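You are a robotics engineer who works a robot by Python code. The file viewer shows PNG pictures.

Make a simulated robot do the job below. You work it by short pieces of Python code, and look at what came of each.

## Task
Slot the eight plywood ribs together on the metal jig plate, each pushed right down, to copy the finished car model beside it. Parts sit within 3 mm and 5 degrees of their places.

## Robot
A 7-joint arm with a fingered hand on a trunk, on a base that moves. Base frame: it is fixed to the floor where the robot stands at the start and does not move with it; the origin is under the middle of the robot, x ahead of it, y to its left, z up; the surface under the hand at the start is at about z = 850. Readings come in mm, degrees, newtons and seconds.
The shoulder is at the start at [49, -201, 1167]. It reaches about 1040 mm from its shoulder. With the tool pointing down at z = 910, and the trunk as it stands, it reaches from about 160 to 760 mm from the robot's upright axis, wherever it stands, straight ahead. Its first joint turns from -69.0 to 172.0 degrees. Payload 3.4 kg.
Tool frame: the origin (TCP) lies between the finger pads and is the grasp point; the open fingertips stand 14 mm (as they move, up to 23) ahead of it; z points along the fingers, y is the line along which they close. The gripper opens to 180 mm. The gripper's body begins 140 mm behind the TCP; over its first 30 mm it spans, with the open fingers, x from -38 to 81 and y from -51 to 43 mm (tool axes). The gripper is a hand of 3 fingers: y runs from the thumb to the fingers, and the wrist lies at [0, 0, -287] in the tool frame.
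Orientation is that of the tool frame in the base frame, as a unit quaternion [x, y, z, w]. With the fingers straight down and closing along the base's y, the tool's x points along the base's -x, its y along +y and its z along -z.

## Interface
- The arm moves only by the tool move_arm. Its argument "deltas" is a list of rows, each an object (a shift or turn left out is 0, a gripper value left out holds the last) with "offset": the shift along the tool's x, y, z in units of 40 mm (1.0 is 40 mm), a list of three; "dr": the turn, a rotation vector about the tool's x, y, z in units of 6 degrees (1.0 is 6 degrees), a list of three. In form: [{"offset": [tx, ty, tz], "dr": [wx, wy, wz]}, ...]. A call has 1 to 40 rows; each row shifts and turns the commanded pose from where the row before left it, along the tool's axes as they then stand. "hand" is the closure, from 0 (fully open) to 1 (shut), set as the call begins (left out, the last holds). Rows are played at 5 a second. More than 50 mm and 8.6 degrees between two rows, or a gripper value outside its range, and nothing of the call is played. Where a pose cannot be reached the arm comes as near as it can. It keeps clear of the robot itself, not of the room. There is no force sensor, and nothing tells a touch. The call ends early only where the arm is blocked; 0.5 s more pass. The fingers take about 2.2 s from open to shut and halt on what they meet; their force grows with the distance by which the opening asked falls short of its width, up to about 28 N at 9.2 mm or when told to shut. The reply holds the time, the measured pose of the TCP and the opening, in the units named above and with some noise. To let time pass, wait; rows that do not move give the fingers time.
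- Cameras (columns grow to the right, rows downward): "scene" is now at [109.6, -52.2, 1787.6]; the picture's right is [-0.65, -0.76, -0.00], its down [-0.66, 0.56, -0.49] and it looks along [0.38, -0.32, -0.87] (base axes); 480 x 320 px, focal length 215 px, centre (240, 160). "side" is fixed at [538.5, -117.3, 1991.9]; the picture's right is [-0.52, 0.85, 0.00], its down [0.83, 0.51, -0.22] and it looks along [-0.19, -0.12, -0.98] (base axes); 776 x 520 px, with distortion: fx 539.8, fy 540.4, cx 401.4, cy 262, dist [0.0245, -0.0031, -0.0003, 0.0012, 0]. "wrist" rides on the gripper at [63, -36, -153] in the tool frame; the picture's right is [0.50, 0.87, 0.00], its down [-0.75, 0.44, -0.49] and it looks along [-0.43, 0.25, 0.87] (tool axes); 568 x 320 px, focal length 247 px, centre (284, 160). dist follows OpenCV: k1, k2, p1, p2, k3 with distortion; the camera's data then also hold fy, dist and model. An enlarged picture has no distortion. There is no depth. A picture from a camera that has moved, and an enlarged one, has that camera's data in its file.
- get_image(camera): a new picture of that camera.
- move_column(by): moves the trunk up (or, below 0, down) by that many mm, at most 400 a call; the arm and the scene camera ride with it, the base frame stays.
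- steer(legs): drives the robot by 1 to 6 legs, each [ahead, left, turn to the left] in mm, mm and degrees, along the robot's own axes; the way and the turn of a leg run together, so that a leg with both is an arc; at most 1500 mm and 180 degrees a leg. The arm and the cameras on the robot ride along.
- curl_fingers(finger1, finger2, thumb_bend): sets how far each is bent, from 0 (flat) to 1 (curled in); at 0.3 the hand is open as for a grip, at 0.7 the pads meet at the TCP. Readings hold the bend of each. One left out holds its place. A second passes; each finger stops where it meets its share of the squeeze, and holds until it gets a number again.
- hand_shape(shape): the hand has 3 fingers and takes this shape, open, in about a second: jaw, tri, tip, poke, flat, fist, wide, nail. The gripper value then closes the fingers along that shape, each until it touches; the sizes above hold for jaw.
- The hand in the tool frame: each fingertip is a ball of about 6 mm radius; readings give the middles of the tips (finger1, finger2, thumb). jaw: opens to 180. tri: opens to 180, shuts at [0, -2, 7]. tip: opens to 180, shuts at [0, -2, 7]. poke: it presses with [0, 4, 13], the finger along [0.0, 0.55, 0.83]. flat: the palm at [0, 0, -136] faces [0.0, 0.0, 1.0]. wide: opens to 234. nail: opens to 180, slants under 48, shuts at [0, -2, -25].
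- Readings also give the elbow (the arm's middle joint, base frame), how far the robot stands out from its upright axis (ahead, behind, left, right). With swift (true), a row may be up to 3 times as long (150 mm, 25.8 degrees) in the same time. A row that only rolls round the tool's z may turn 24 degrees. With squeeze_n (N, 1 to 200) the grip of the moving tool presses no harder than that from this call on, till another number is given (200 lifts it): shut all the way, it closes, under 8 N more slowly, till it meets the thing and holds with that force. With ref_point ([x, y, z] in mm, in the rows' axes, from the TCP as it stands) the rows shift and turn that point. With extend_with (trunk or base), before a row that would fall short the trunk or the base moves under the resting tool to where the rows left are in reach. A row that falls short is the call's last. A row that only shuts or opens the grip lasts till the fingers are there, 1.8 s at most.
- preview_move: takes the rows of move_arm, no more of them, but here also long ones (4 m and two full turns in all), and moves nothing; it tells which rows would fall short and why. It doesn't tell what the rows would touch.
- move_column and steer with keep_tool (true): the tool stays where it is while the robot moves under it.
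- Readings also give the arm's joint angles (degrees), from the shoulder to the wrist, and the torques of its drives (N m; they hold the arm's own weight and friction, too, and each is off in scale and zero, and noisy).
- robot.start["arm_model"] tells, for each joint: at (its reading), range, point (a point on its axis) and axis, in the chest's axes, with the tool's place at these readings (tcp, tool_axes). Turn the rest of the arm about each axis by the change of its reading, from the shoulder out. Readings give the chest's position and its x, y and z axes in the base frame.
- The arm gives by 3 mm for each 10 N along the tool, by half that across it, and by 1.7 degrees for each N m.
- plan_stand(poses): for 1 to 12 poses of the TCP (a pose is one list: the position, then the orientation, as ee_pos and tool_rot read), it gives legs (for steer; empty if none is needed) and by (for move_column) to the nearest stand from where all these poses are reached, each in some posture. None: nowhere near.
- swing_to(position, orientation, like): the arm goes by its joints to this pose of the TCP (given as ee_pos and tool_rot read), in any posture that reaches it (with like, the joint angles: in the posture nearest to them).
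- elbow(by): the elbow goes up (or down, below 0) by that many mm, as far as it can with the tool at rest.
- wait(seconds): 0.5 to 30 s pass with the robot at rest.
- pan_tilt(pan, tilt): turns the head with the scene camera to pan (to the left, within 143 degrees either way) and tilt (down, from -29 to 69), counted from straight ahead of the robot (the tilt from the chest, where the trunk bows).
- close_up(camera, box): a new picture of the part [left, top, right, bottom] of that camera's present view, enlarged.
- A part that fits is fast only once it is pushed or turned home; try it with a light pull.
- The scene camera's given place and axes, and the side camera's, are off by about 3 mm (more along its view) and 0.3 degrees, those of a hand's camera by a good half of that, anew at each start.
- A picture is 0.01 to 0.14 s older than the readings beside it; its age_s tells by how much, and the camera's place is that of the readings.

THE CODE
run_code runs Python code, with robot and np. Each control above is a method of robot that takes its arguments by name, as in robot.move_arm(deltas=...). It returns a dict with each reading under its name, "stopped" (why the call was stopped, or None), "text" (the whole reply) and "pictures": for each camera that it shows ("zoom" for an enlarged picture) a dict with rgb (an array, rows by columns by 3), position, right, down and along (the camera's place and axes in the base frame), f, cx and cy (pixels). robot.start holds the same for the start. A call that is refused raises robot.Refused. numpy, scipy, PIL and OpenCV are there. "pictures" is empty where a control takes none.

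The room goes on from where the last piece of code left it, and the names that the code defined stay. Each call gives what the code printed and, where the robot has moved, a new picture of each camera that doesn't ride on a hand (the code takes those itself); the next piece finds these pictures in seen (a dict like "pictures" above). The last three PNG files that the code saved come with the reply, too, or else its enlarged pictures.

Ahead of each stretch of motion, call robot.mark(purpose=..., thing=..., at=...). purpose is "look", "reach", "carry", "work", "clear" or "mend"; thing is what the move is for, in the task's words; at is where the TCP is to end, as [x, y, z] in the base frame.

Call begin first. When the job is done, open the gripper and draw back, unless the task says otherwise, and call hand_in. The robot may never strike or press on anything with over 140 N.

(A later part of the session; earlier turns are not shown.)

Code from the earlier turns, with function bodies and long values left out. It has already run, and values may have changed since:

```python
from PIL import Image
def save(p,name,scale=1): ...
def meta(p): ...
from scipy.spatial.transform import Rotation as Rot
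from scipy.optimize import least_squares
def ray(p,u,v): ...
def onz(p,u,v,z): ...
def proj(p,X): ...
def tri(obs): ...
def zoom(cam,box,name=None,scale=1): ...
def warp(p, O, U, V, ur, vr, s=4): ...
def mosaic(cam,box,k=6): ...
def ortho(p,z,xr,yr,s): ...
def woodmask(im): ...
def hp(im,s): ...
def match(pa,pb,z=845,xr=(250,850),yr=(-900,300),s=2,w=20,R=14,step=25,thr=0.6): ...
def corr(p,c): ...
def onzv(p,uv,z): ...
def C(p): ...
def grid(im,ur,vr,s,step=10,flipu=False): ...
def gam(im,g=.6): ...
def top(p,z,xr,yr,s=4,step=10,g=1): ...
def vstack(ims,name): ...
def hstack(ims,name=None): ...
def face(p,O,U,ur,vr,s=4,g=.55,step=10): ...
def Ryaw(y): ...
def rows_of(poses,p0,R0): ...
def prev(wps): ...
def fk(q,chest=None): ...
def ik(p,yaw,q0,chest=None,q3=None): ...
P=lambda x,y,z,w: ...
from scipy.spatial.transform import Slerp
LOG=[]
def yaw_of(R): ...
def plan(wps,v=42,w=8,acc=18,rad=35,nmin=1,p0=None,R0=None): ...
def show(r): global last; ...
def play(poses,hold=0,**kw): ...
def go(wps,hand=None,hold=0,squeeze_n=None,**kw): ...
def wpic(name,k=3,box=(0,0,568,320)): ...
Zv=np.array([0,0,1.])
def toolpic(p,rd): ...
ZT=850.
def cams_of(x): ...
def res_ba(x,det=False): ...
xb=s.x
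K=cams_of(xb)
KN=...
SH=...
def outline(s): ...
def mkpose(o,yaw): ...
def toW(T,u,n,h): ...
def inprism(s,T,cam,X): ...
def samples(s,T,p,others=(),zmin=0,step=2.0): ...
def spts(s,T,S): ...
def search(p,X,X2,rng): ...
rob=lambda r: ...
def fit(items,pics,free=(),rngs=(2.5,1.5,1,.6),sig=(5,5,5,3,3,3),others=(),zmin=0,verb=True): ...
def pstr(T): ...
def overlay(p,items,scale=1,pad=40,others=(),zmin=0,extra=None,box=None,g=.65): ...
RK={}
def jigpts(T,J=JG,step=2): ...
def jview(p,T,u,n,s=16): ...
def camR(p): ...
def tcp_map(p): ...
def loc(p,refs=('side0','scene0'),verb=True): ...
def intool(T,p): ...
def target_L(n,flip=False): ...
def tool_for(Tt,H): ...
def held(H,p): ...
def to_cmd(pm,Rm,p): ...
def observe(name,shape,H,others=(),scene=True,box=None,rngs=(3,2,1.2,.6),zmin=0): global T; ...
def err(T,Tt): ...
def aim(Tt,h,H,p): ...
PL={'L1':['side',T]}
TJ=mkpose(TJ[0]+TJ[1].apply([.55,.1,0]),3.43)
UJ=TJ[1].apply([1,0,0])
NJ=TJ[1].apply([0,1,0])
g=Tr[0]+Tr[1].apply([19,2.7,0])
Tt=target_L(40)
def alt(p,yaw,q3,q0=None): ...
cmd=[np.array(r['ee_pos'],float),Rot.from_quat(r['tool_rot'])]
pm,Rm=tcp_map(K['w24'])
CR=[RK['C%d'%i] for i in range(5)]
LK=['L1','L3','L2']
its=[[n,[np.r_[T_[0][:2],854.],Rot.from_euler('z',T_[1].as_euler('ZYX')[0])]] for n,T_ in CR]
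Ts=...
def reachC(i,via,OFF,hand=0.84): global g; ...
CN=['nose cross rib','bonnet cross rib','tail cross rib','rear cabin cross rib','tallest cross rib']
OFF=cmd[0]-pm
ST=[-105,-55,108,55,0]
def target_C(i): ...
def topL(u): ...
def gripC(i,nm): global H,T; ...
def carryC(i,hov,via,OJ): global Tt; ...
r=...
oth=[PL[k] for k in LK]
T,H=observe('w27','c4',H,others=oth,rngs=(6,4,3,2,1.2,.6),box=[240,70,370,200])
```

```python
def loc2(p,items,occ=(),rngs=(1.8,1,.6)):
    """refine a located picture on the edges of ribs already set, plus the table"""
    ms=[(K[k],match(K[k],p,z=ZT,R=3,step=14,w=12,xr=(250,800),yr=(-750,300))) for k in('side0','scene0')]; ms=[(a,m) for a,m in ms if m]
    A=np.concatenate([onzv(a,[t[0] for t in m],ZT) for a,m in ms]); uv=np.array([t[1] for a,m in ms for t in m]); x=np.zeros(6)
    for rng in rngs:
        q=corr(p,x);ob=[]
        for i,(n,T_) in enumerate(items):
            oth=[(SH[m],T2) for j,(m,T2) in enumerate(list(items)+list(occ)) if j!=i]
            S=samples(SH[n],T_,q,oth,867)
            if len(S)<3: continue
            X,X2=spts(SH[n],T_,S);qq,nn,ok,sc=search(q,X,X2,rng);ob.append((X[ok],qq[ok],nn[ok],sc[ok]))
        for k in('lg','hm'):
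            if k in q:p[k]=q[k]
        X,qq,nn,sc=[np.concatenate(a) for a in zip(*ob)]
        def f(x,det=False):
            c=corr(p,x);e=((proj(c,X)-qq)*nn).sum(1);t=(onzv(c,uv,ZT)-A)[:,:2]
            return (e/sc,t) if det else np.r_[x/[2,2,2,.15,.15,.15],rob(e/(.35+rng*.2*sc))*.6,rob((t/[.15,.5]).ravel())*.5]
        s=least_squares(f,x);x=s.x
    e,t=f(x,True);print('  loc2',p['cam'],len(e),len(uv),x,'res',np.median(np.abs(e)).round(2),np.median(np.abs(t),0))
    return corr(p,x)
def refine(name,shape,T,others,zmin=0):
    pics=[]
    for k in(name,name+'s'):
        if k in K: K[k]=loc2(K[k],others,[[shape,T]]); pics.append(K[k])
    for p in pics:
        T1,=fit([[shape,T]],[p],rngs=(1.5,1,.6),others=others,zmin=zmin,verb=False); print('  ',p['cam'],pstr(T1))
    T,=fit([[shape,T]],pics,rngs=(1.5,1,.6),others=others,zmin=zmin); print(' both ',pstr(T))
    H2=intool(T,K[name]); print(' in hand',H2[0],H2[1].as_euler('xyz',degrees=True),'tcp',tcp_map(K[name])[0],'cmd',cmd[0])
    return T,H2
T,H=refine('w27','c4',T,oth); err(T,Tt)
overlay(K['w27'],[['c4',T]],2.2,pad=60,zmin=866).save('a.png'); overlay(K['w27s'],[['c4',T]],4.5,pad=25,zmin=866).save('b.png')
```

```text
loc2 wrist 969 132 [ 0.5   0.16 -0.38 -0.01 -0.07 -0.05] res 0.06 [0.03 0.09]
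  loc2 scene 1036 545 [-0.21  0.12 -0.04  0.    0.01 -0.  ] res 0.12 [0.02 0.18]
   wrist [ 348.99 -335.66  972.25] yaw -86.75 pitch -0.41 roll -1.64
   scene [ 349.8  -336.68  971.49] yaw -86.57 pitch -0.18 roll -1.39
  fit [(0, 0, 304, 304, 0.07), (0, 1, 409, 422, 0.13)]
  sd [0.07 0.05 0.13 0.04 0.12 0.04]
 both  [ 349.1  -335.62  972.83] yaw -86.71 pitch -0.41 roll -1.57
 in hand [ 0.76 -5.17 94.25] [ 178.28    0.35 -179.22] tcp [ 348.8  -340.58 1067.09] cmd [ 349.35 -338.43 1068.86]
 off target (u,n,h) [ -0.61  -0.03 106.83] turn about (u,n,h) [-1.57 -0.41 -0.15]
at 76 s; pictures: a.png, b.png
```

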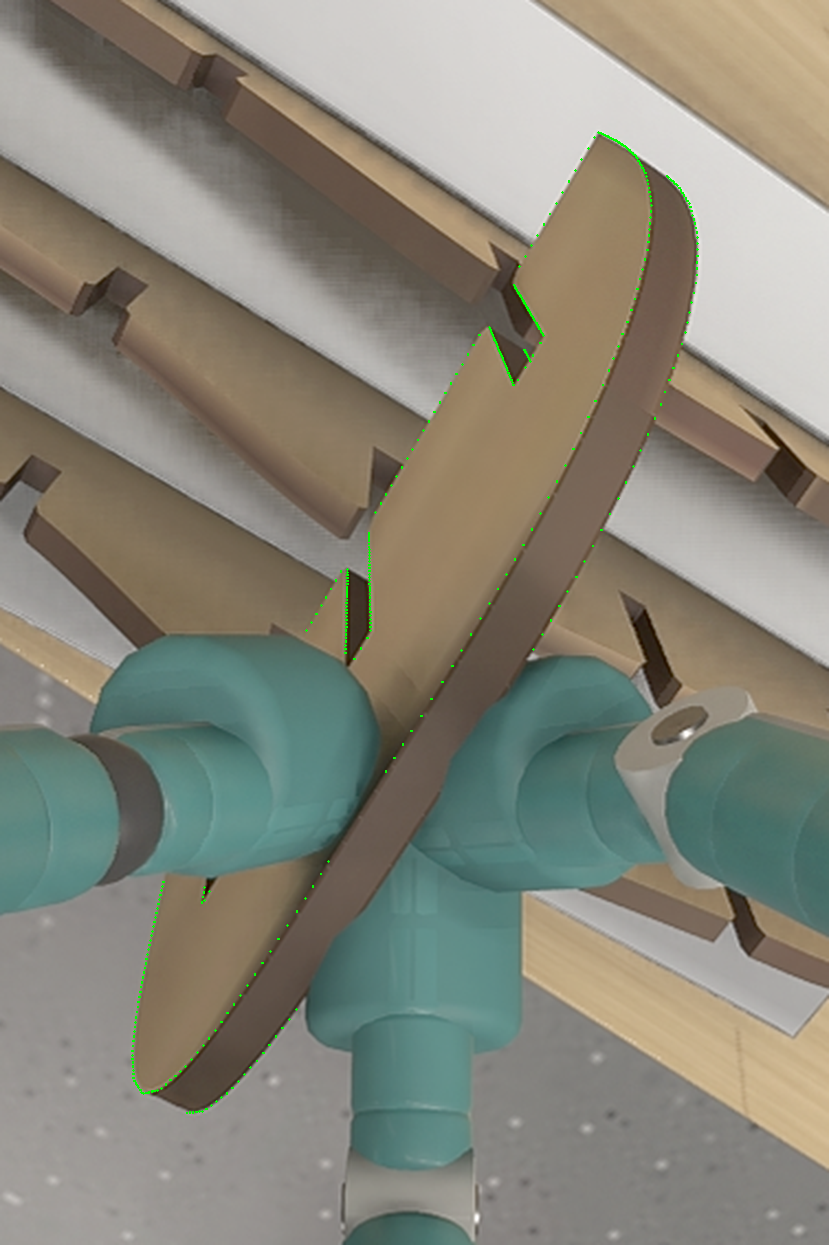

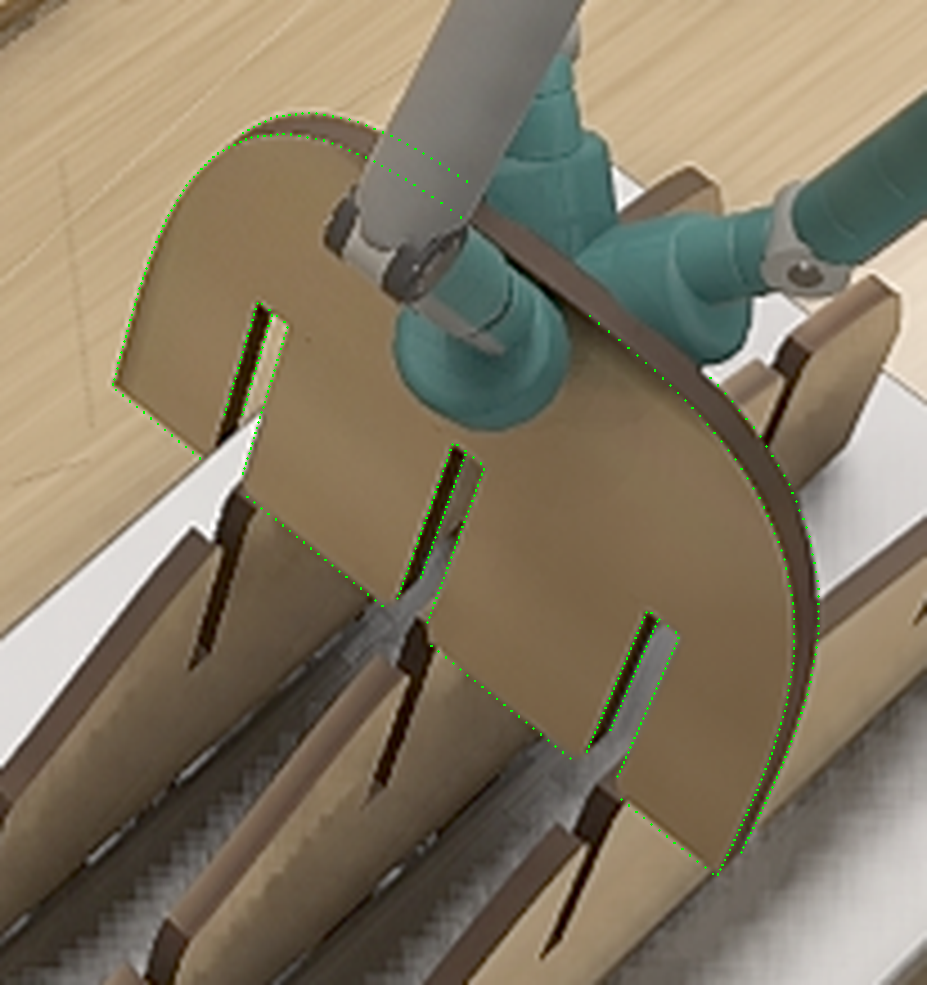

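```python
def obsC(name,i,box=None,rngs=(2,1.2,.6)):
    global T,H
    sh='c%d'%i
    K[name]=loc(wpic(name),verb=False); K[name+'s']=loc(mosaic('scene',box or [245,85,365,195]),verb=False)
    T0=held(H,K[name]); T0,=fit([[sh,T0]],[K[name]],rngs=rngs,others=oth,zmin=867,verb=False)
    T,H=refine(name,sh,T0,oth,zmin=867); return err(T,Tt)
def pics(name,i):
    overlay(K[name],[['c%d'%i,T]],1.5,pad=90,zmin=866,others=oth).save('a.png'); overlay(K[name+'s'],[['c%d'%i,T]],3,pad=70,zmin=866,others=oth).save('b.png')
ps=[aim(Tt,h,H,K['w27']) for h in(104,101)]; ps=[(cmd[0]*.4+ps[0][0]*.6,Slerp([0,1],Rot.concatenate([cmd[1],ps[0][1]]))(.6))]+ps[1:]
ps+=plan([aim(Tt,55,H,K['w27'])],v=8,acc=2.5,p0=ps[-1][0],R0=ps[-1][1])
r=play(ps,hold=1)
obsC('w28',4); pics('w28',4)
```

```text
t 78.3 stopped None ee [346.9, -336.2, 1016.1] ee-cmd [-1.02 -0.24 -1.03] rot err [ 0.07 -0.12  0.04] yaw -175.87
  w 6.4 tips [[2.6, 3.6, 6.0], [-2.2, 3.5, 5.1], [-0.1, -8.2, 4.9]] q [42.8, 112.1, -32.4, 106.1, -73.2, 91.4, -90.6] chest [32.1, 177.5, 1171.4]
  loc2 wrist 938 142 [-0.33  0.52  0.58  0.13  0.06  0.05] res 0.08 [0.04 0.27]
  loc2 scene 989 460 [ 0.42  0.46  0.21  0.02 -0.02  0.01] res 0.15 [0.02 0.24]
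   wrist [ 348.37 -334.35  920.53] yaw -86.66 pitch -0.07 roll -0.38
   scene [ 349.38 -335.75  919.65] yaw -86.54 pitch -0.22 roll -0.17
  fit [(0, 0, 259, 262, 0.11), (0, 1, 277, 289, 0.17)]
  sd [0.09 0.06 0.17 0.05 0.15 0.04]
 both  [ 348.51 -334.25  921.94] yaw -86.60 pitch -0.20 roll -0.20
 in hand [ 0.2  -5.29 93.43] [ 178.34    0.8  -179.28] tcp [ 347.58 -337.21 1015.46] cmd [ 347.92 -335.96 1017.13]
 off target (u,n,h) [-0.1  -1.43 55.94] turn about (u,n,h) [-0.2  -0.2  -0.03]
at 78 s; pictures: scene, side, a.png, b.png
```

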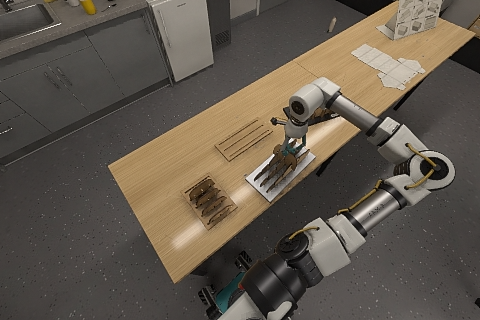

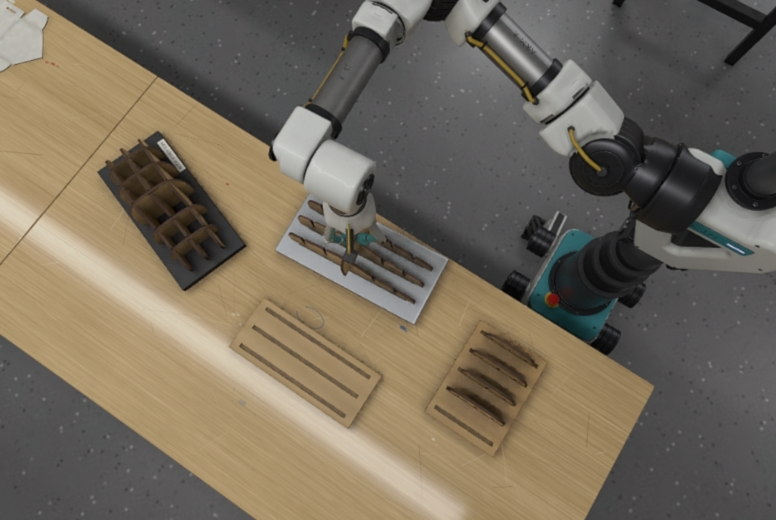

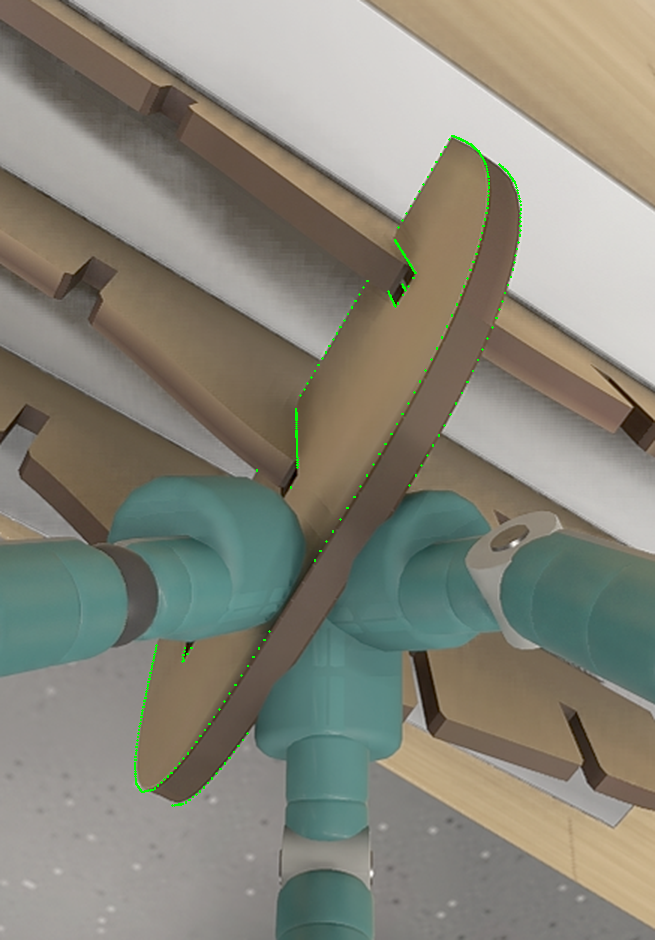

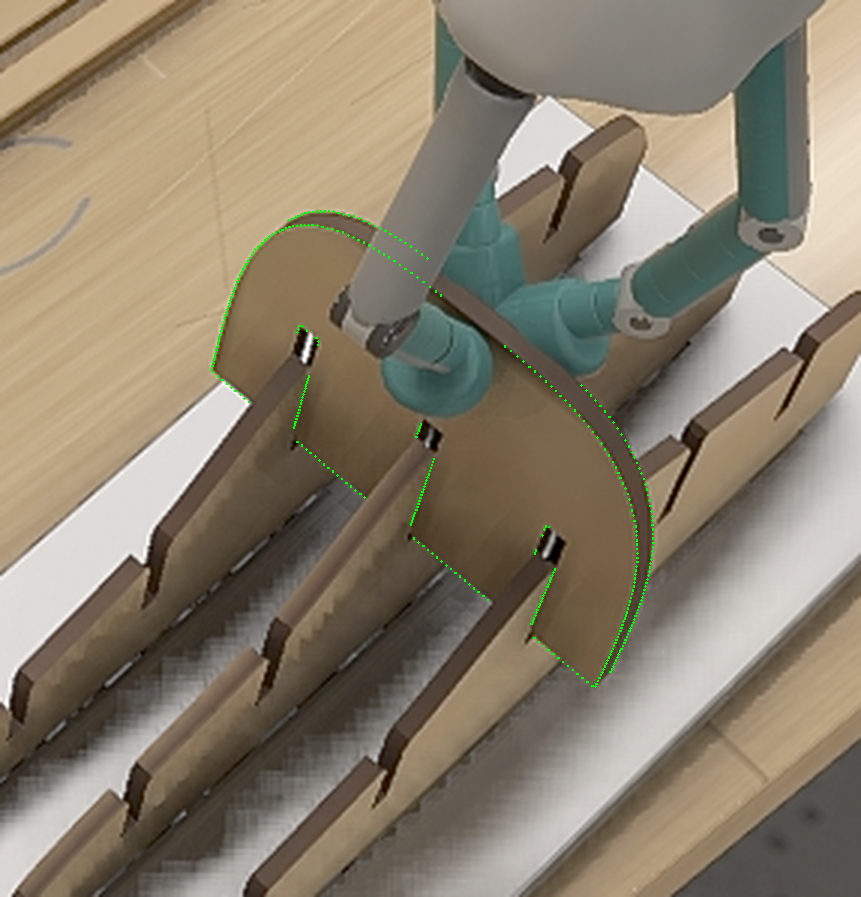

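```python
robot.mark(purpose='work',thing=CN[4],at=list(tool_for([Tt[0]+Zv*19,Tt[1]],H)[0]))
ps=[aim(Tt,h,H,K['w28']) for h in(54.5,52.5,50,47.5,45,42)]
ps+=plan([aim(Tt,19.5,H,K['w28'])],v=5,acc=4,p0=ps[-1][0],R0=ps[-1][1])
r=play(ps,hold=1); print(r['joint torques'],LOG[-2]['joint torques'])
obsC('w29',4,rngs=(3,2,1.2,.6)); pics('w29',4)
```

```text
t 81.2 stopped None ee [347.1, -337.2, 979.5] ee-cmd [-0.46 -0.11 -1.2 ] rot err [0.26 0.09 0.01] yaw -175.87
  w 6.5 tips [[2.6, 3.6, 6.0], [-2.2, 3.5, 5.1], [-0.1, -8.2, 4.9]] q [43.3, 111.8, -38.0, 107.8, -75.0, 86.3, -90.3] chest [32.2, 177.5, 1171.4]
[5.97, 16.37, 11.39, -3.15, 1.06, -0.26, -0.21] [5.9, 16.49, 11.18, -4.0, 0.86, -0.28, -0.23]
  loc2 wrist 964 137 [ 0.15  0.54  0.12  0.07 -0.01 -0.02] res 0.08 [0.05 0.23]
  loc2 scene 1028 508 [ 0.02  0.36  0.17  0.02 -0.    0.  ] res 0.13 [0.02 0.22]
   wrist [ 348.41 -335.53  883.32] yaw -86.51 pitch -0.09 roll -0.23
   scene [ 349.25 -336.91  882.01] yaw -86.45 pitch -0.46 roll -0.12
  fit [(0, 0, 227, 227, 0.11), (0, 1, 255, 285, 0.18)]
  sd [0.1  0.07 0.16 0.05 0.16 0.04]
 both  [ 348.39 -335.48  884.19] yaw -86.47 pitch -0.50 roll -0.10
 in hand [-0.06 -5.03 94.06] [ 178.4     1.04 -179.43] tcp [ 347.77 -338.1   978.35] cmd [ 347.56 -337.09  980.7 ]
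 off target (u,n,h) [ 0.09 -0.21 18.19] turn about (u,n,h) [-0.1 -0.5  0.1]
at 81 s; pictures: scene, side, a.png, b.png
```

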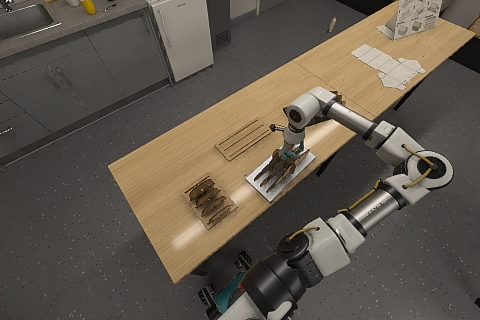

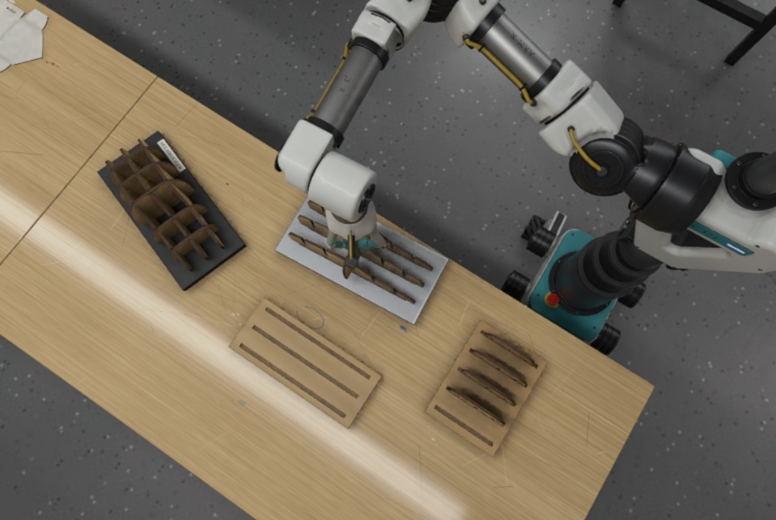

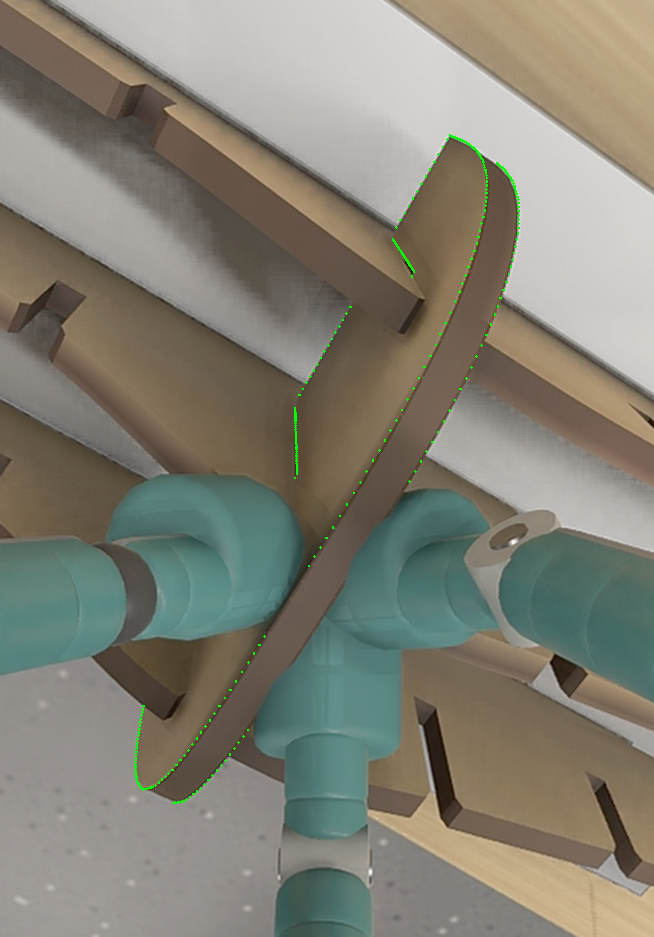

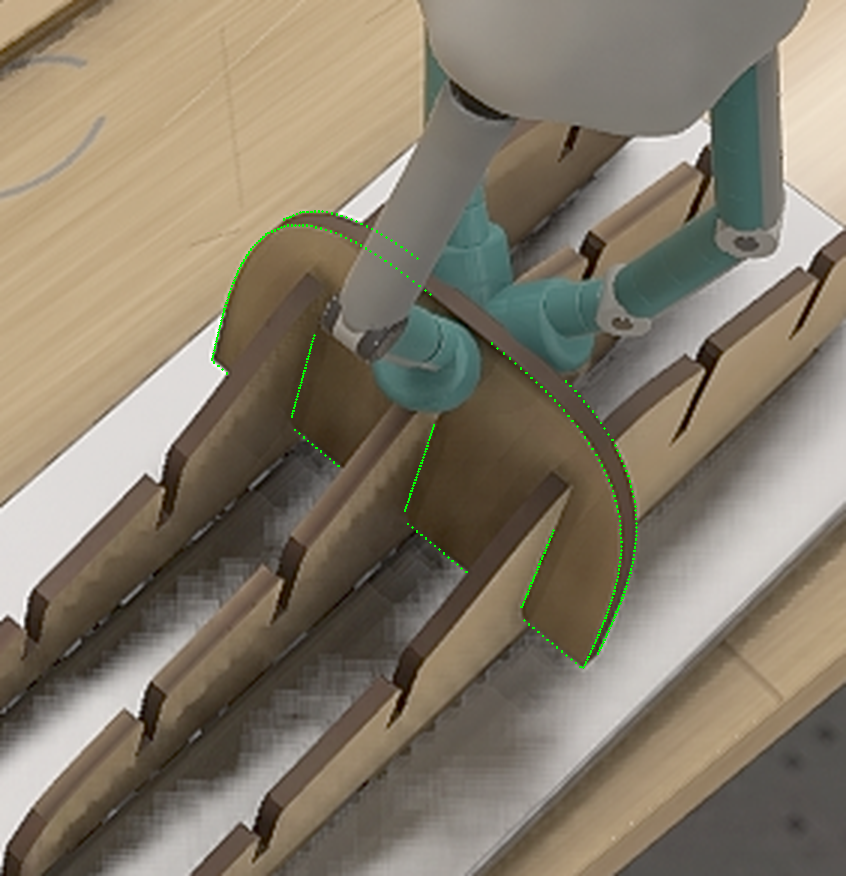

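```python
r=play([],hold=1,hand=0.88)
def findC(name,i,hs=np.arange(-1,22,1.5),box=None):
    """rib no longer held: search its height along the slots"""
    global T
    sh='c%d'%i; K[name]=loc(wpic(name),verb=False); K[name+'s']=loc(mosaic('scene',box or [245,85,365,195]),verb=False); sc=[]
    for h in hs:
        T_=[Tt[0]+Zv*h,Tt[1]]; tot=[]
        for p in(K[name],K[name+'s']):
            S=samples(SH[sh],T_,p,[(SH[m],t) for m,t in oth],867); X,X2=spts(SH[sh],T_,S); q,n,ok,s_=search(p,X,X2,.8); tot.append(np.mean(ok*np.exp(-(((proj(p,X)-q)*n).sum(1)/s_/.5)**2)))
        sc.append(np.mean(tot))
    print(np.round(sc,2)); h=hs[int(np.argmax(sc))]
    T,_=refine(name,sh,[Tt[0]+Zv*h,Tt[1]],oth,zmin=867); return err(T,Tt)
findC('w30',4); pics('w30',4)
```

```text
t 82.7 stopped None ee [346.8, -337.1, 979.7] ee-cmd [-0.76 -0.01 -1.  ] rot err [0.26 0.09 0.01] yaw -175.87
  w 20.4 tips [[14.6, 9.5, 6.7], [-15.1, 9.6, 7.9], [0.2, -17.0, 7.6]] q [43.4, 111.9, -38.0, 107.8, -75.0, 86.3, -90.3] chest [32.1, 177.6, 1171.4]
[0.64 0.49 0.4  0.37 0.33 0.3  0.29 0.29 0.31 0.3  0.27 0.26 0.26 0.28 0.3  0.28]
  loc2 wrist 1012 115 [ 0.65  0.34 -0.28  0.02 -0.09 -0.06] res 0.06 [0.04 0.18]
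  loc2 scene 1069 504 [-0.16  0.4   0.18  0.02  0.01  0.  ] res 0.11 [0.02 0.21]
   wrist [ 348.61 -337.04  864.3 ] yaw -86.40 pitch 0.38 roll 0.82
   scene [ 348.84 -337.05  863.75] yaw -86.47 pitch -0.11 roll 0.47
  fit [(0, 0, 216, 218, 0.1), (0, 1, 240, 271, 0.14)]
  sd [0.11 0.13 0.18 0.09 0.18 0.05]
 both  [ 348.57 -336.49  864.73] yaw -86.42 pitch 0.01 roll 0.55
 in hand [  0.1   -4.47 114.07] [ 179.12    0.44 -179.47] tcp [ 347.71 -338.17  978.87] cmd [ 347.56 -337.09  980.7 ]
 off target (u,n,h) [-0.03  0.81 -1.27] turn about (u,n,h) [0.55 0.01 0.15]
at 83 s; pictures: scene, side, a.png, b.png
```

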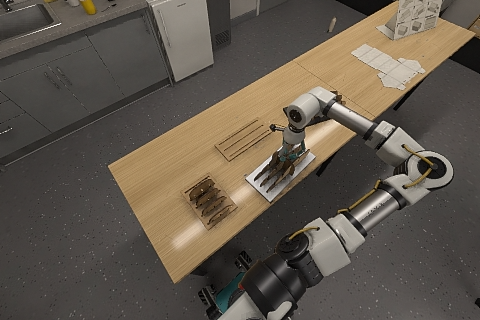

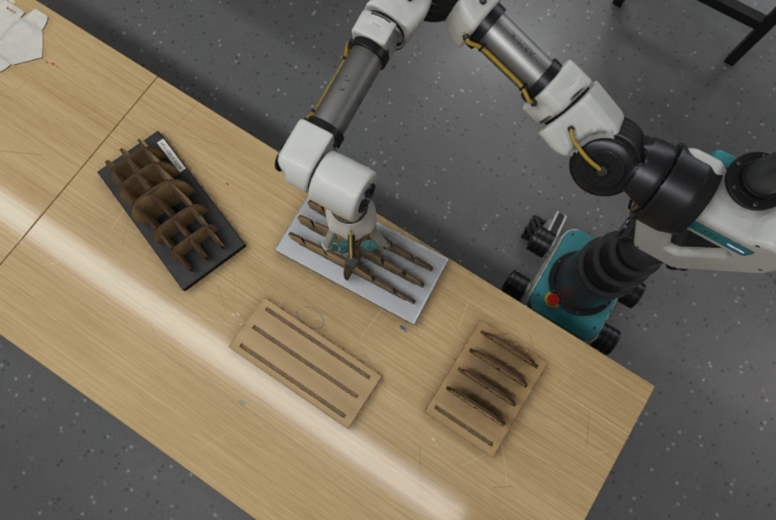

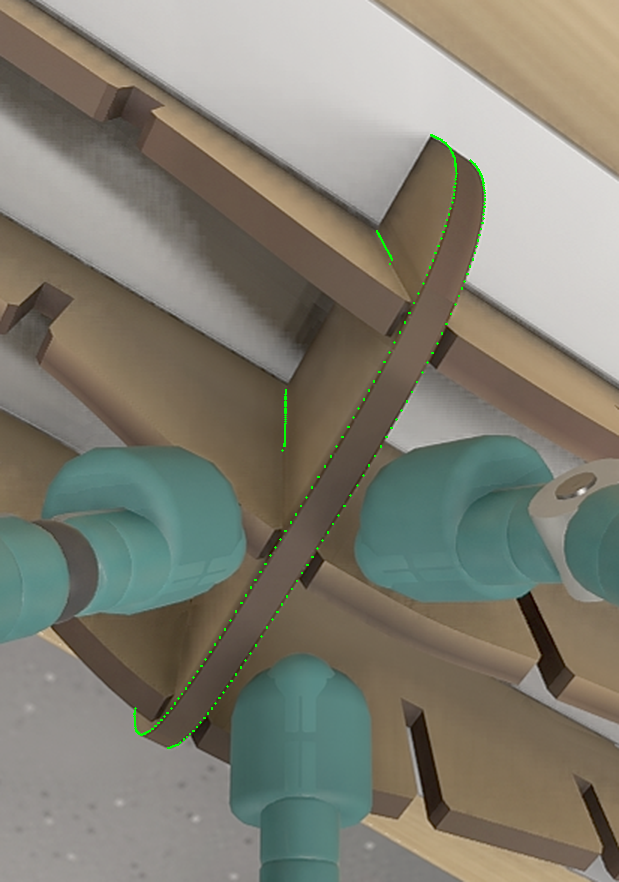

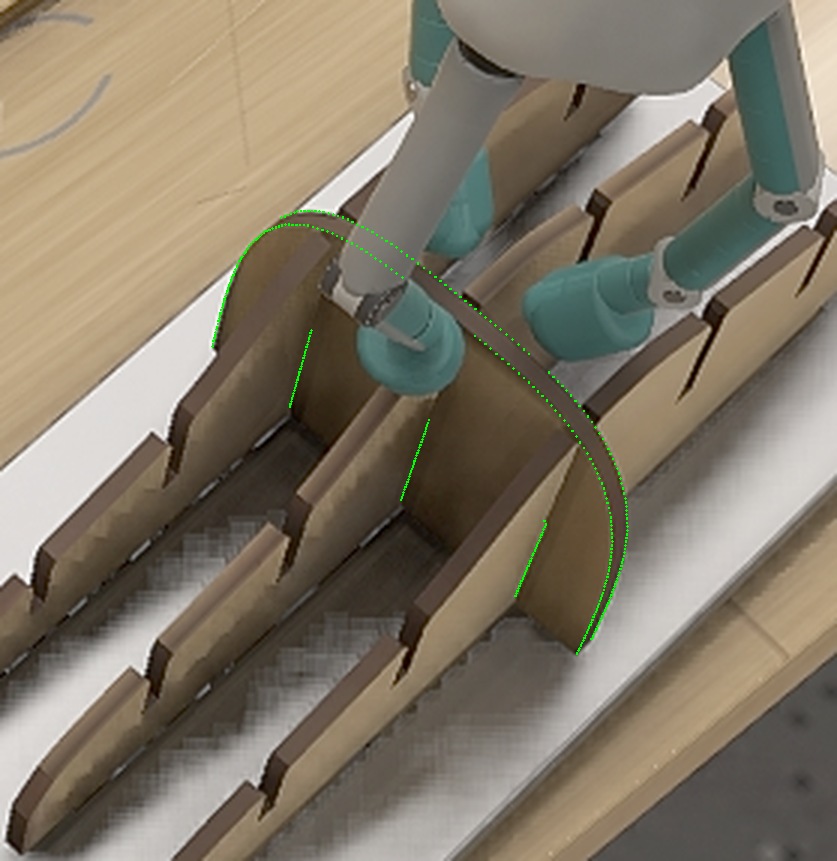

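```python
for i in range(5):
    s_=SH['c%d'%i]; s_['H']-=1.1; s_['sb']=s_['sb']-1.1; s_['m']*=(s_['H']-1.1*0)/(s_['H']+1.1); RK['C%d'%i][1][0][2]=855.1
def pushC(i,p,T,with_thumb=False,depth=3.5):
    pm,Rm=tcp_map(p); tips=np.array(last['fingertips']); tip=tips[2] if with_thumb else (tips[0]+tips[1])/2
    if not with_thumb: tip=np.r_[tip[:2],tips[:2,2].max()]
    topc=np.r_[Tt[0][:2],866+SH['c%d'%i]['H']]+(UJ*1.0 if with_thumb else 0)
    d=topc+Zv*6-(pm+Rm.apply(tip)); c0,R0=cmd[0].copy(),cmd[1]; print('shift',d)
    robot.mark(purpose='work',thing=CN[i],at=list(pm+d))
    zc=max(d[2]+2.5,1.5); xy=np.r_[d[:2],0]
    ps=[(c0+xy*.2+Zv*zc*.8,R0),(c0+xy*.65+Zv*zc,R0),(c0+xy*.95+Zv*(zc*.5+(d[2]+2.5)*.5),R0)]
    ps+=plan([(c0+d-Zv*depth,R0)],v=2.5,acc=2.5,p0=ps[-1][0],R0=R0)
    return play(ps,hold=1)
r=pushC(4,K['w30'],T); print(r['joint torques'],LOG[-2]['joint torques'])
findC('w31',4,hs=np.array([-1.5,0,1.5,3])); pics('w31',4)
```

```text
shift [ 0.28 12.22 -1.02]
t 84.3 stopped None ee [346.8, -325.3, 978.3] ee-cmd [-1.04 -0.43  2.12] rot err [ 0.02  0.31 -0.11] yaw -175.98
  w 21.1 tips [[14.6, 9.5, 6.7], [-14.7, 9.6, 6.6], [0.2, -17.0, 7.6]] q [42.7, 111.2, -36.9, 109.4, -75.4, 86.5, -88.0] chest [28.4, 178.6, 1170.7]
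[3.7, 13.31, 9.37, -2.79, 0.71, -0.76, -0.13] [5.27, 15.83, 11.36, -3.38, 0.9, -0.11, -0.19]
[0.63 0.73 0.54 0.46]
  loc2 wrist 1015 122 [ 0.11  0.16  0.11  0.03 -0.01 -0.01] res 0.06 [0.03 0.16]
  loc2 scene 1041 506 [ 0.08  0.22  0.05  0.01 -0.01  0.01] res 0.12 [0.02 0.23]
   wrist [ 348.63 -337.03  865.4 ] yaw -86.42 pitch 0.34 roll 0.83
   scene [ 349.08 -337.42  864.5 ] yaw -86.45 pitch -0.05 roll 0.63
  fit [(0, 0, 186, 186, 0.14), (0, 1, 216, 238, 0.13)]
  sd [0.11 0.13 0.2  0.11 0.19 0.06]
 both  [ 348.64 -336.46  865.73] yaw -86.47 pitch 0.11 roll 0.55
 in hand [ -0.76   7.39 111.73] [ 178.95    0.32 -179.46] tcp [ 347.84 -325.97  977.22] cmd [ 347.84 -324.87  976.18]
 off target (u,n,h) [-0.09  0.79 -0.27] turn about (u,n,h) [0.55 0.11 0.1 ]
at 84 s; pictures: scene, side, a.png, b.png
```

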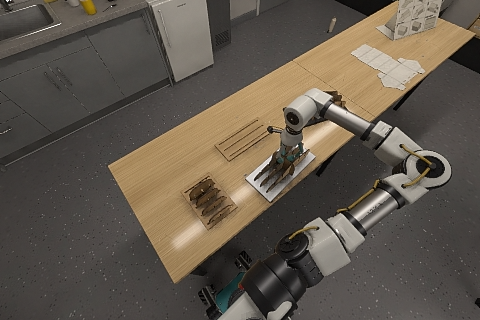

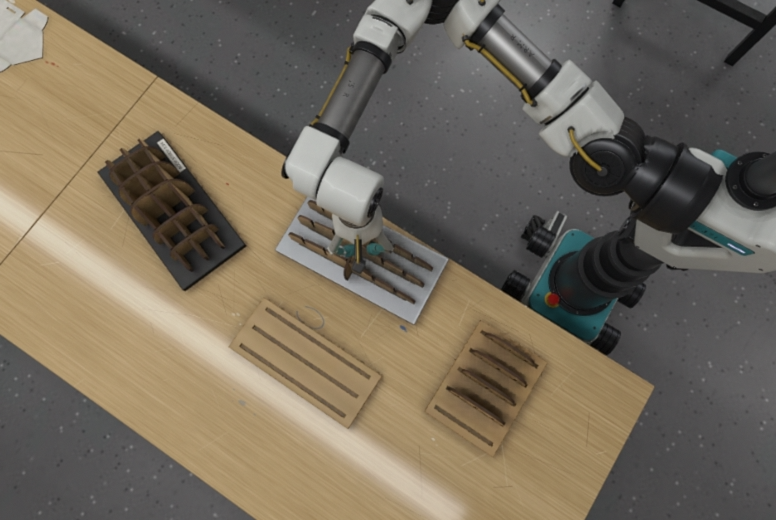

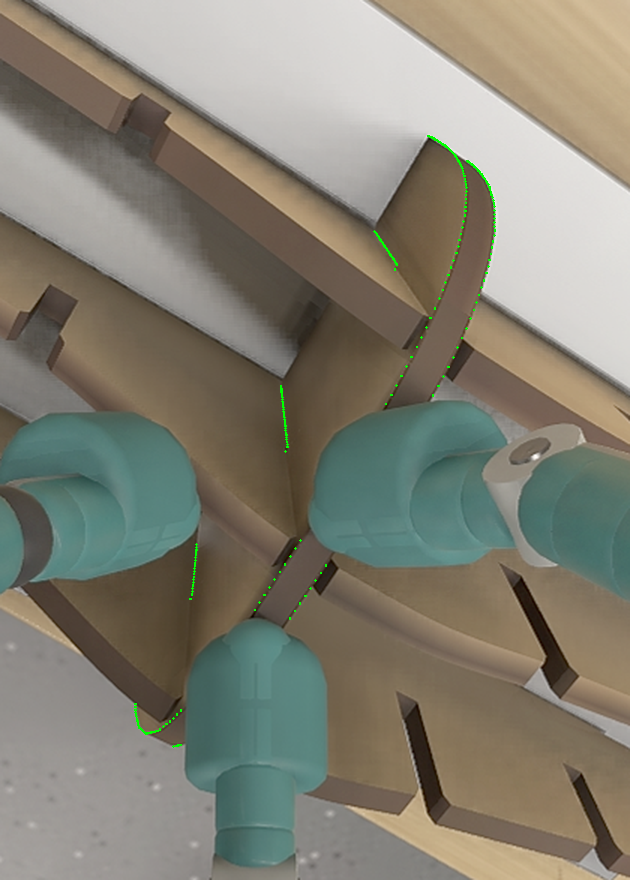

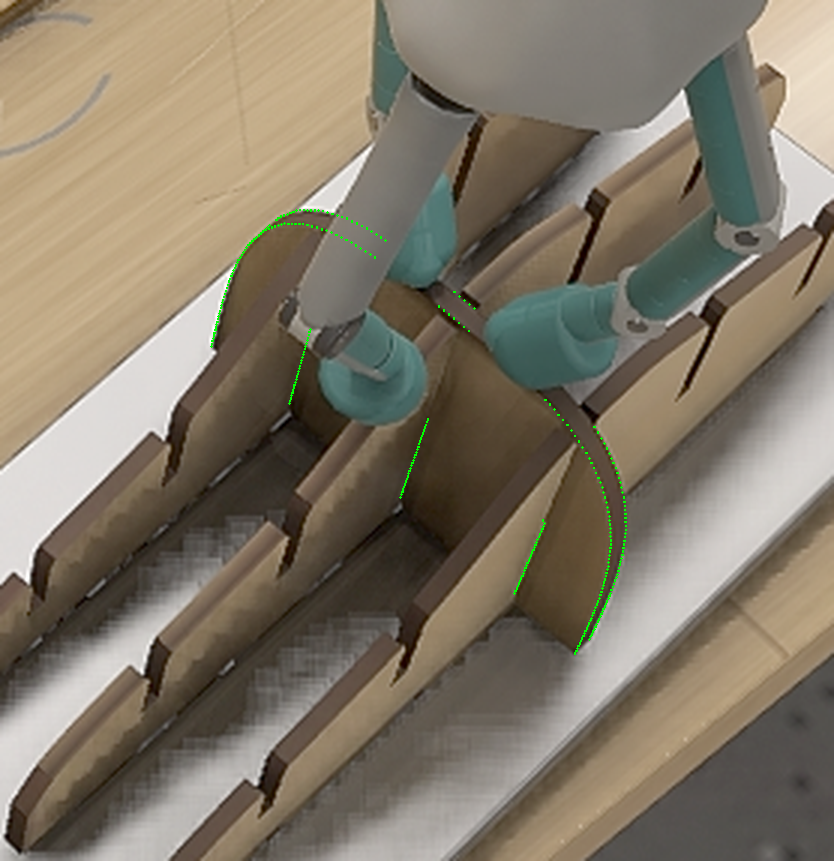

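```python
PL['C4']=['c4',T]; oth=list(PL.values())
OFF=np.array([1.6,1.4,1.2])
up=cmd[0].copy(); up[2]=1015
r=reachC(3,[(up,cmd[1])],OFF)
K['w32']=loc(wpic('w32')); print(tcp_map(K['w32'])[0],g)
overlay(K['w32'],[RK['C3'],RK['C2']],1.2,zmin=863).save('a.png')
```

```text
19 every row is in reach
t 89.1 stopped None ee [494.3, 28.2, 938.7] ee-cmd [-1.96 -1.67 -1.94] rot err [-0.   -0.    0.03] yaw -91.3
  w 27.1 tips [[17.6, 10.2, 7.8], [-19.5, 10.2, 7.4], [-0.2, -20.7, 8.3]] q [94.1, 47.5, -79.3, 104.8, -88.6, 99.7, -121.3] chest [31.6, 180.6, 1170.4]
  loc wrist 457 [ 1.97 -0.41 -0.66 -0.09 -0.02 -0.19] res [0.04 0.35] sd [0.06 0.05 0.03]
[494.86  29.79 939.15] [494.66  28.47 939.44]
at 89 s; pictures: scene, side, a.png
```

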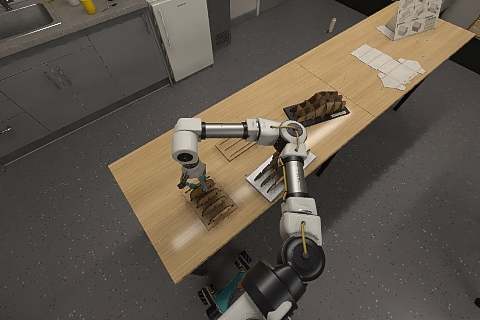

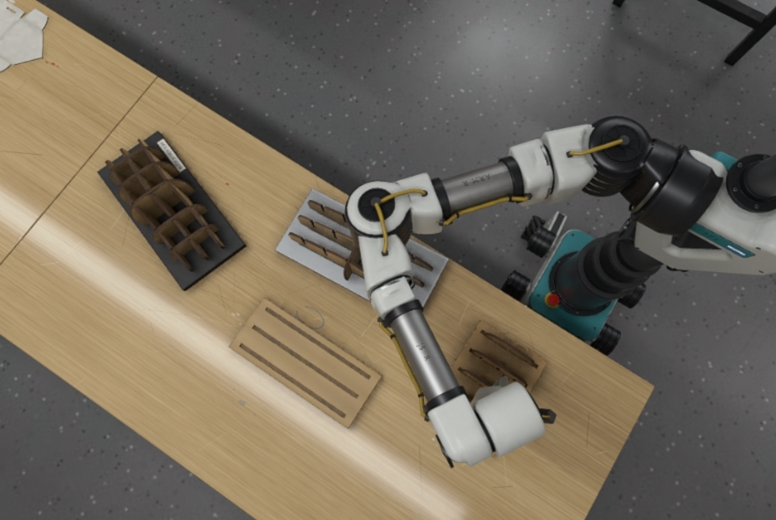

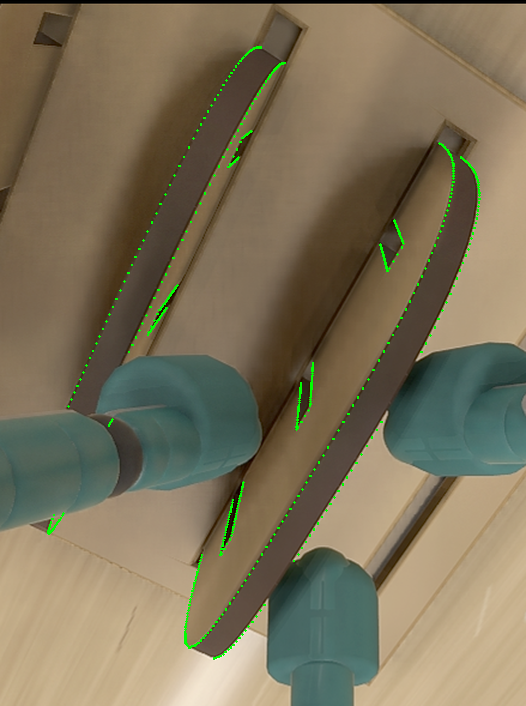

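```python
gripC(3,'w33')
r=carryC(3,98,lambda c0,pc,Rc:[(c0+Zv*60,cmd[1]),([445,-150,1070],Ryaw(228)),([pc[0]+8,pc[1]+45,1072],Ryaw(186)),(pc+[0,3,12],Rc)],np.array([.5,0,1.0]))
obsC('w34',3,box=[250,65,375,195],rngs=(6,4,3,2,1.2,.6)); pics('w34',3)
```

```text
t 90.5 stopped None ee [494.3, 28.3, 938.5] ee-cmd [-1.96 -1.57 -2.14] rot err [ 0.16 -0.    0.03] yaw -91.3
  w 5.9 tips [[3.1, 5.1, 4.6], [-4.2, 5.6, 5.7], [-0.3, -7.9, 6.0]] q [94.1, 47.5, -79.3, 104.8, -88.6, 99.7, -121.3] chest [31.6, 180.6, 1170.3]
  loc wrist 434 [ 1.97 -0.41 -0.67 -0.09 -0.02 -0.18] res [0.04 0.32] sd [0.07 0.05 0.03]
  fit [(0, 0, 240, 241, 0.05)]
  sd [0.15 0.13 0.29 0.11 0.31 0.06]
[492.49  29.18 856.07] yaw -1.72 pitch 0.50 roll -0.24
[-0.96 -2.2  82.97] [ 179.84   -0.4  -179.65]
21 would fall short: row 16, 17, 18, 19 (row 16: joint 1, 6 at its end (1 is at the shoulder); short by 6.0 mm and 1.0 degrees; another posture of the arm reaches the last pose; with extend_with the robot looks for a place from which the rows are in reach) [ 353.95 -392.46 1047.97]
Traceback (most recent call last):
  File "code56", line 3, in <module>
    r=carryC(3,98,lambda c0,pc,Rc:[(c0+Zv*60,cmd[1]),([445,-150,1070],Ryaw(228)),([pc[0]+8,pc[1]+45,1072],Ryaw(186)),(pc+[0,3,12],Rc)],np.array([.5,0,1.0]))
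  File "code49", line 18, in carryC
    assert t.startswith('every')
           ~~~~~~~~~~~~^^^^^^^^^
AssertionError
at 91 s; pictures: scene, side, 833_zoom.png, 834_zoom.png, 835_zoom.png
```

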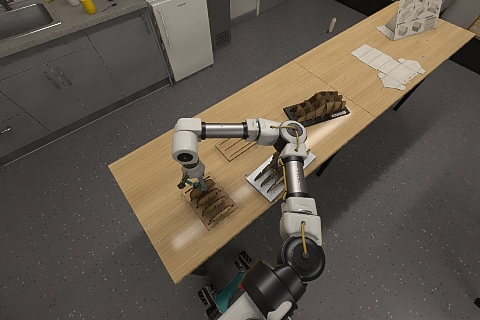

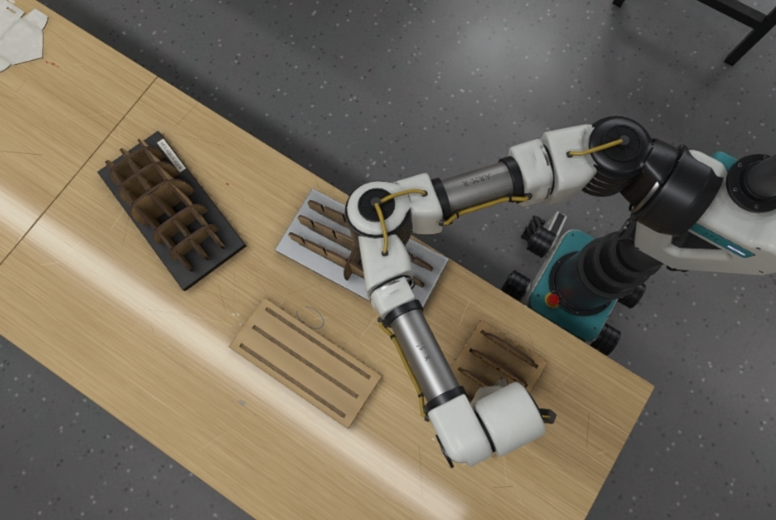

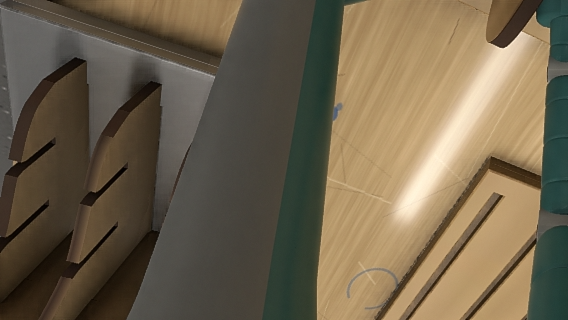

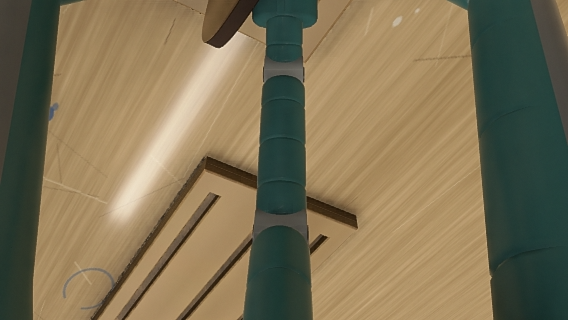

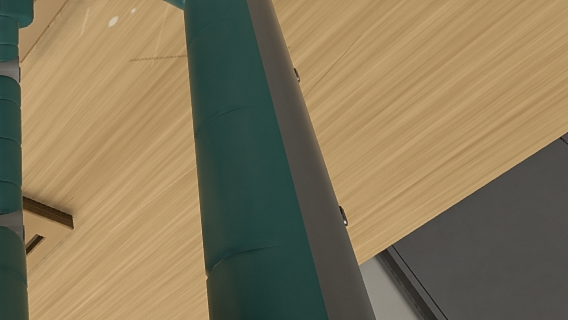

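```python
Tt=target_C(3); pm,Rm=tool_for([Tt[0]+Zv*98,Tt[1]],H); pc,Rc=pm+[.5,0,1],Ryaw(yaw_of(Rm)); c0=cmd[0].copy()
def pv(ps,dz=0):
    return robot.preview_move(deltas=rows_of([(p_-Zv*dz,R_) for p_,R_ in ps],*cmd))['text'].split('\n')[0][:110]
def path(via):
    ps=[(c0+Zv*d,cmd[1]) for d in(3,9,18)]
    return ps+plan(via+[(pc,Rc)],v=38,w=7.5,acc=10,rad=30,p0=ps[-1][0])
V={'over':[(c0+Zv*60,cmd[1]),([445,-150,1062],Ryaw(228)),([pc[0]+8,pc[1]+45,1062],Ryaw(186)),(pc+[0,3,8],Rc)],
 'near':[(c0+Zv*90,cmd[1]),([370,-150,1062],Ryaw(228)),([pc[0],pc[1]+45,1062],Ryaw(186)),(pc+[0,3,8],Rc)],
 'far':[(c0+Zv*60,cmd[1]),([500,-200,1040],Ryaw(215)),([490,-375,1055],Ryaw(186)),(pc+[10,0,8],Rc)]}
for k,v in V.items():
    ps=path(v); ps2=ps+[(pc-Zv*d,Rc) for d in(25,50,78)]
    for dz in(0,40,80): print(k,dz,len(ps),pv(ps2,dz))
ch=(last['chest position'],last['chest axes'])
for tgt in[(354,-392,1048,183.4),(355,-443,1020,183.4)]:
    for q3 in(-140,-120,-100,-80,-60,-40,-20):
        q,e=ik(np.array(tgt[:3],float),tgt[3],np.array([20-q3,105,q3,100,-80,100,-100.]),ch,q3); print(q.round(0),round(e,1),fk(q,ch)[2][3].round(0))
Image.new('RGB',(8,8)).save('z.png')
```

```text
over 0 21 would fall short: row 17, 18, 19 (row 17: joint 1, 6 at its end (1 is at the shoulder); short by 34.0 mm and 7
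over 40 21 every row is in reach
over 80 21 every row is in reach
near 0 22 would fall short: row 16, 17, 18, 19 (row 16: joint 1, 6 at its end (1 is at the shoulder); short by 8.0 mm an
near 40 22 every row is in reach
near 80 22 every row is in reach
far 0 24 would fall short: row 21, 22, 23, 24 (row 21: joint 6 at its end (1 is at the shoulder); short by 15.0 mm and 
far 40 24 every row is in reach
far 80 24 every row is in reach
[ 185.  101. -140.   92. -102.  129. -100.] 0.0 [  72. -396. 1116.]
[ 159.   97. -120.   92.  -96.  123.  -99.] 0.0 [  53. -400. 1144.]
[ 136.   96. -100.   92.  -93.  120.  -98.] 0.0 [  44. -400. 1159.]
[113.  96. -80.  92. -91. 117. -98.] 0.0 [  37. -400. 1172.]
[ 90.  97. -60.  92. -88. 114. -98.] 0.0 [  29. -400. 1188.]
[ 64. 101. -40.  92. -83. 109. -99.] 0.0 [  17. -396. 1217.]
[  37.  112.  -28.   92.  -72.   96. -101.] 3.7 [   4. -377. 1293.]
[ 189.  106. -140.   86. -114.  130. -112.] 0.0 [  77. -391. 1088.]
[ 157.   99. -120.   85. -102.  120. -108.] 0.0 [  47. -399. 1133.]
[ 133.   98. -100.   85.  -97.  116. -107.] 0.0 [  36. -400. 1153.]
[ 109.   98.  -80.   85.  -94.  113. -107.] 0.0 [  28. -400. 1171.]
[  84.   99.  -60.   85.  -90.  109. -107.] 0.0 [  20. -399. 1191.]
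[  55.  104.  -40.   85.  -82.  101. -107.] 0.0 [   9. -393. 1235.]
[  34.  112.  -31.   85.  -71.   91. -110.] 5.5 [  11. -378. 1295.]
at 91 s; pictures: scene, side, z.png
```

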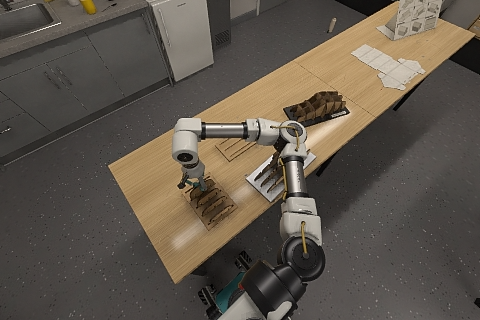

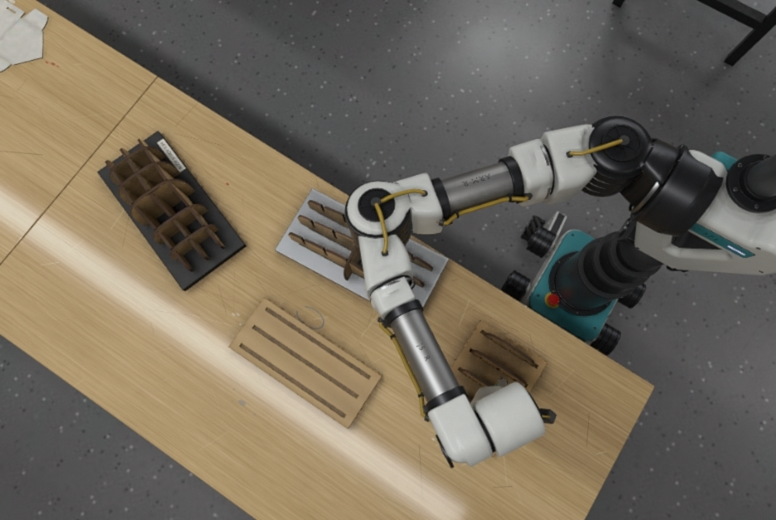

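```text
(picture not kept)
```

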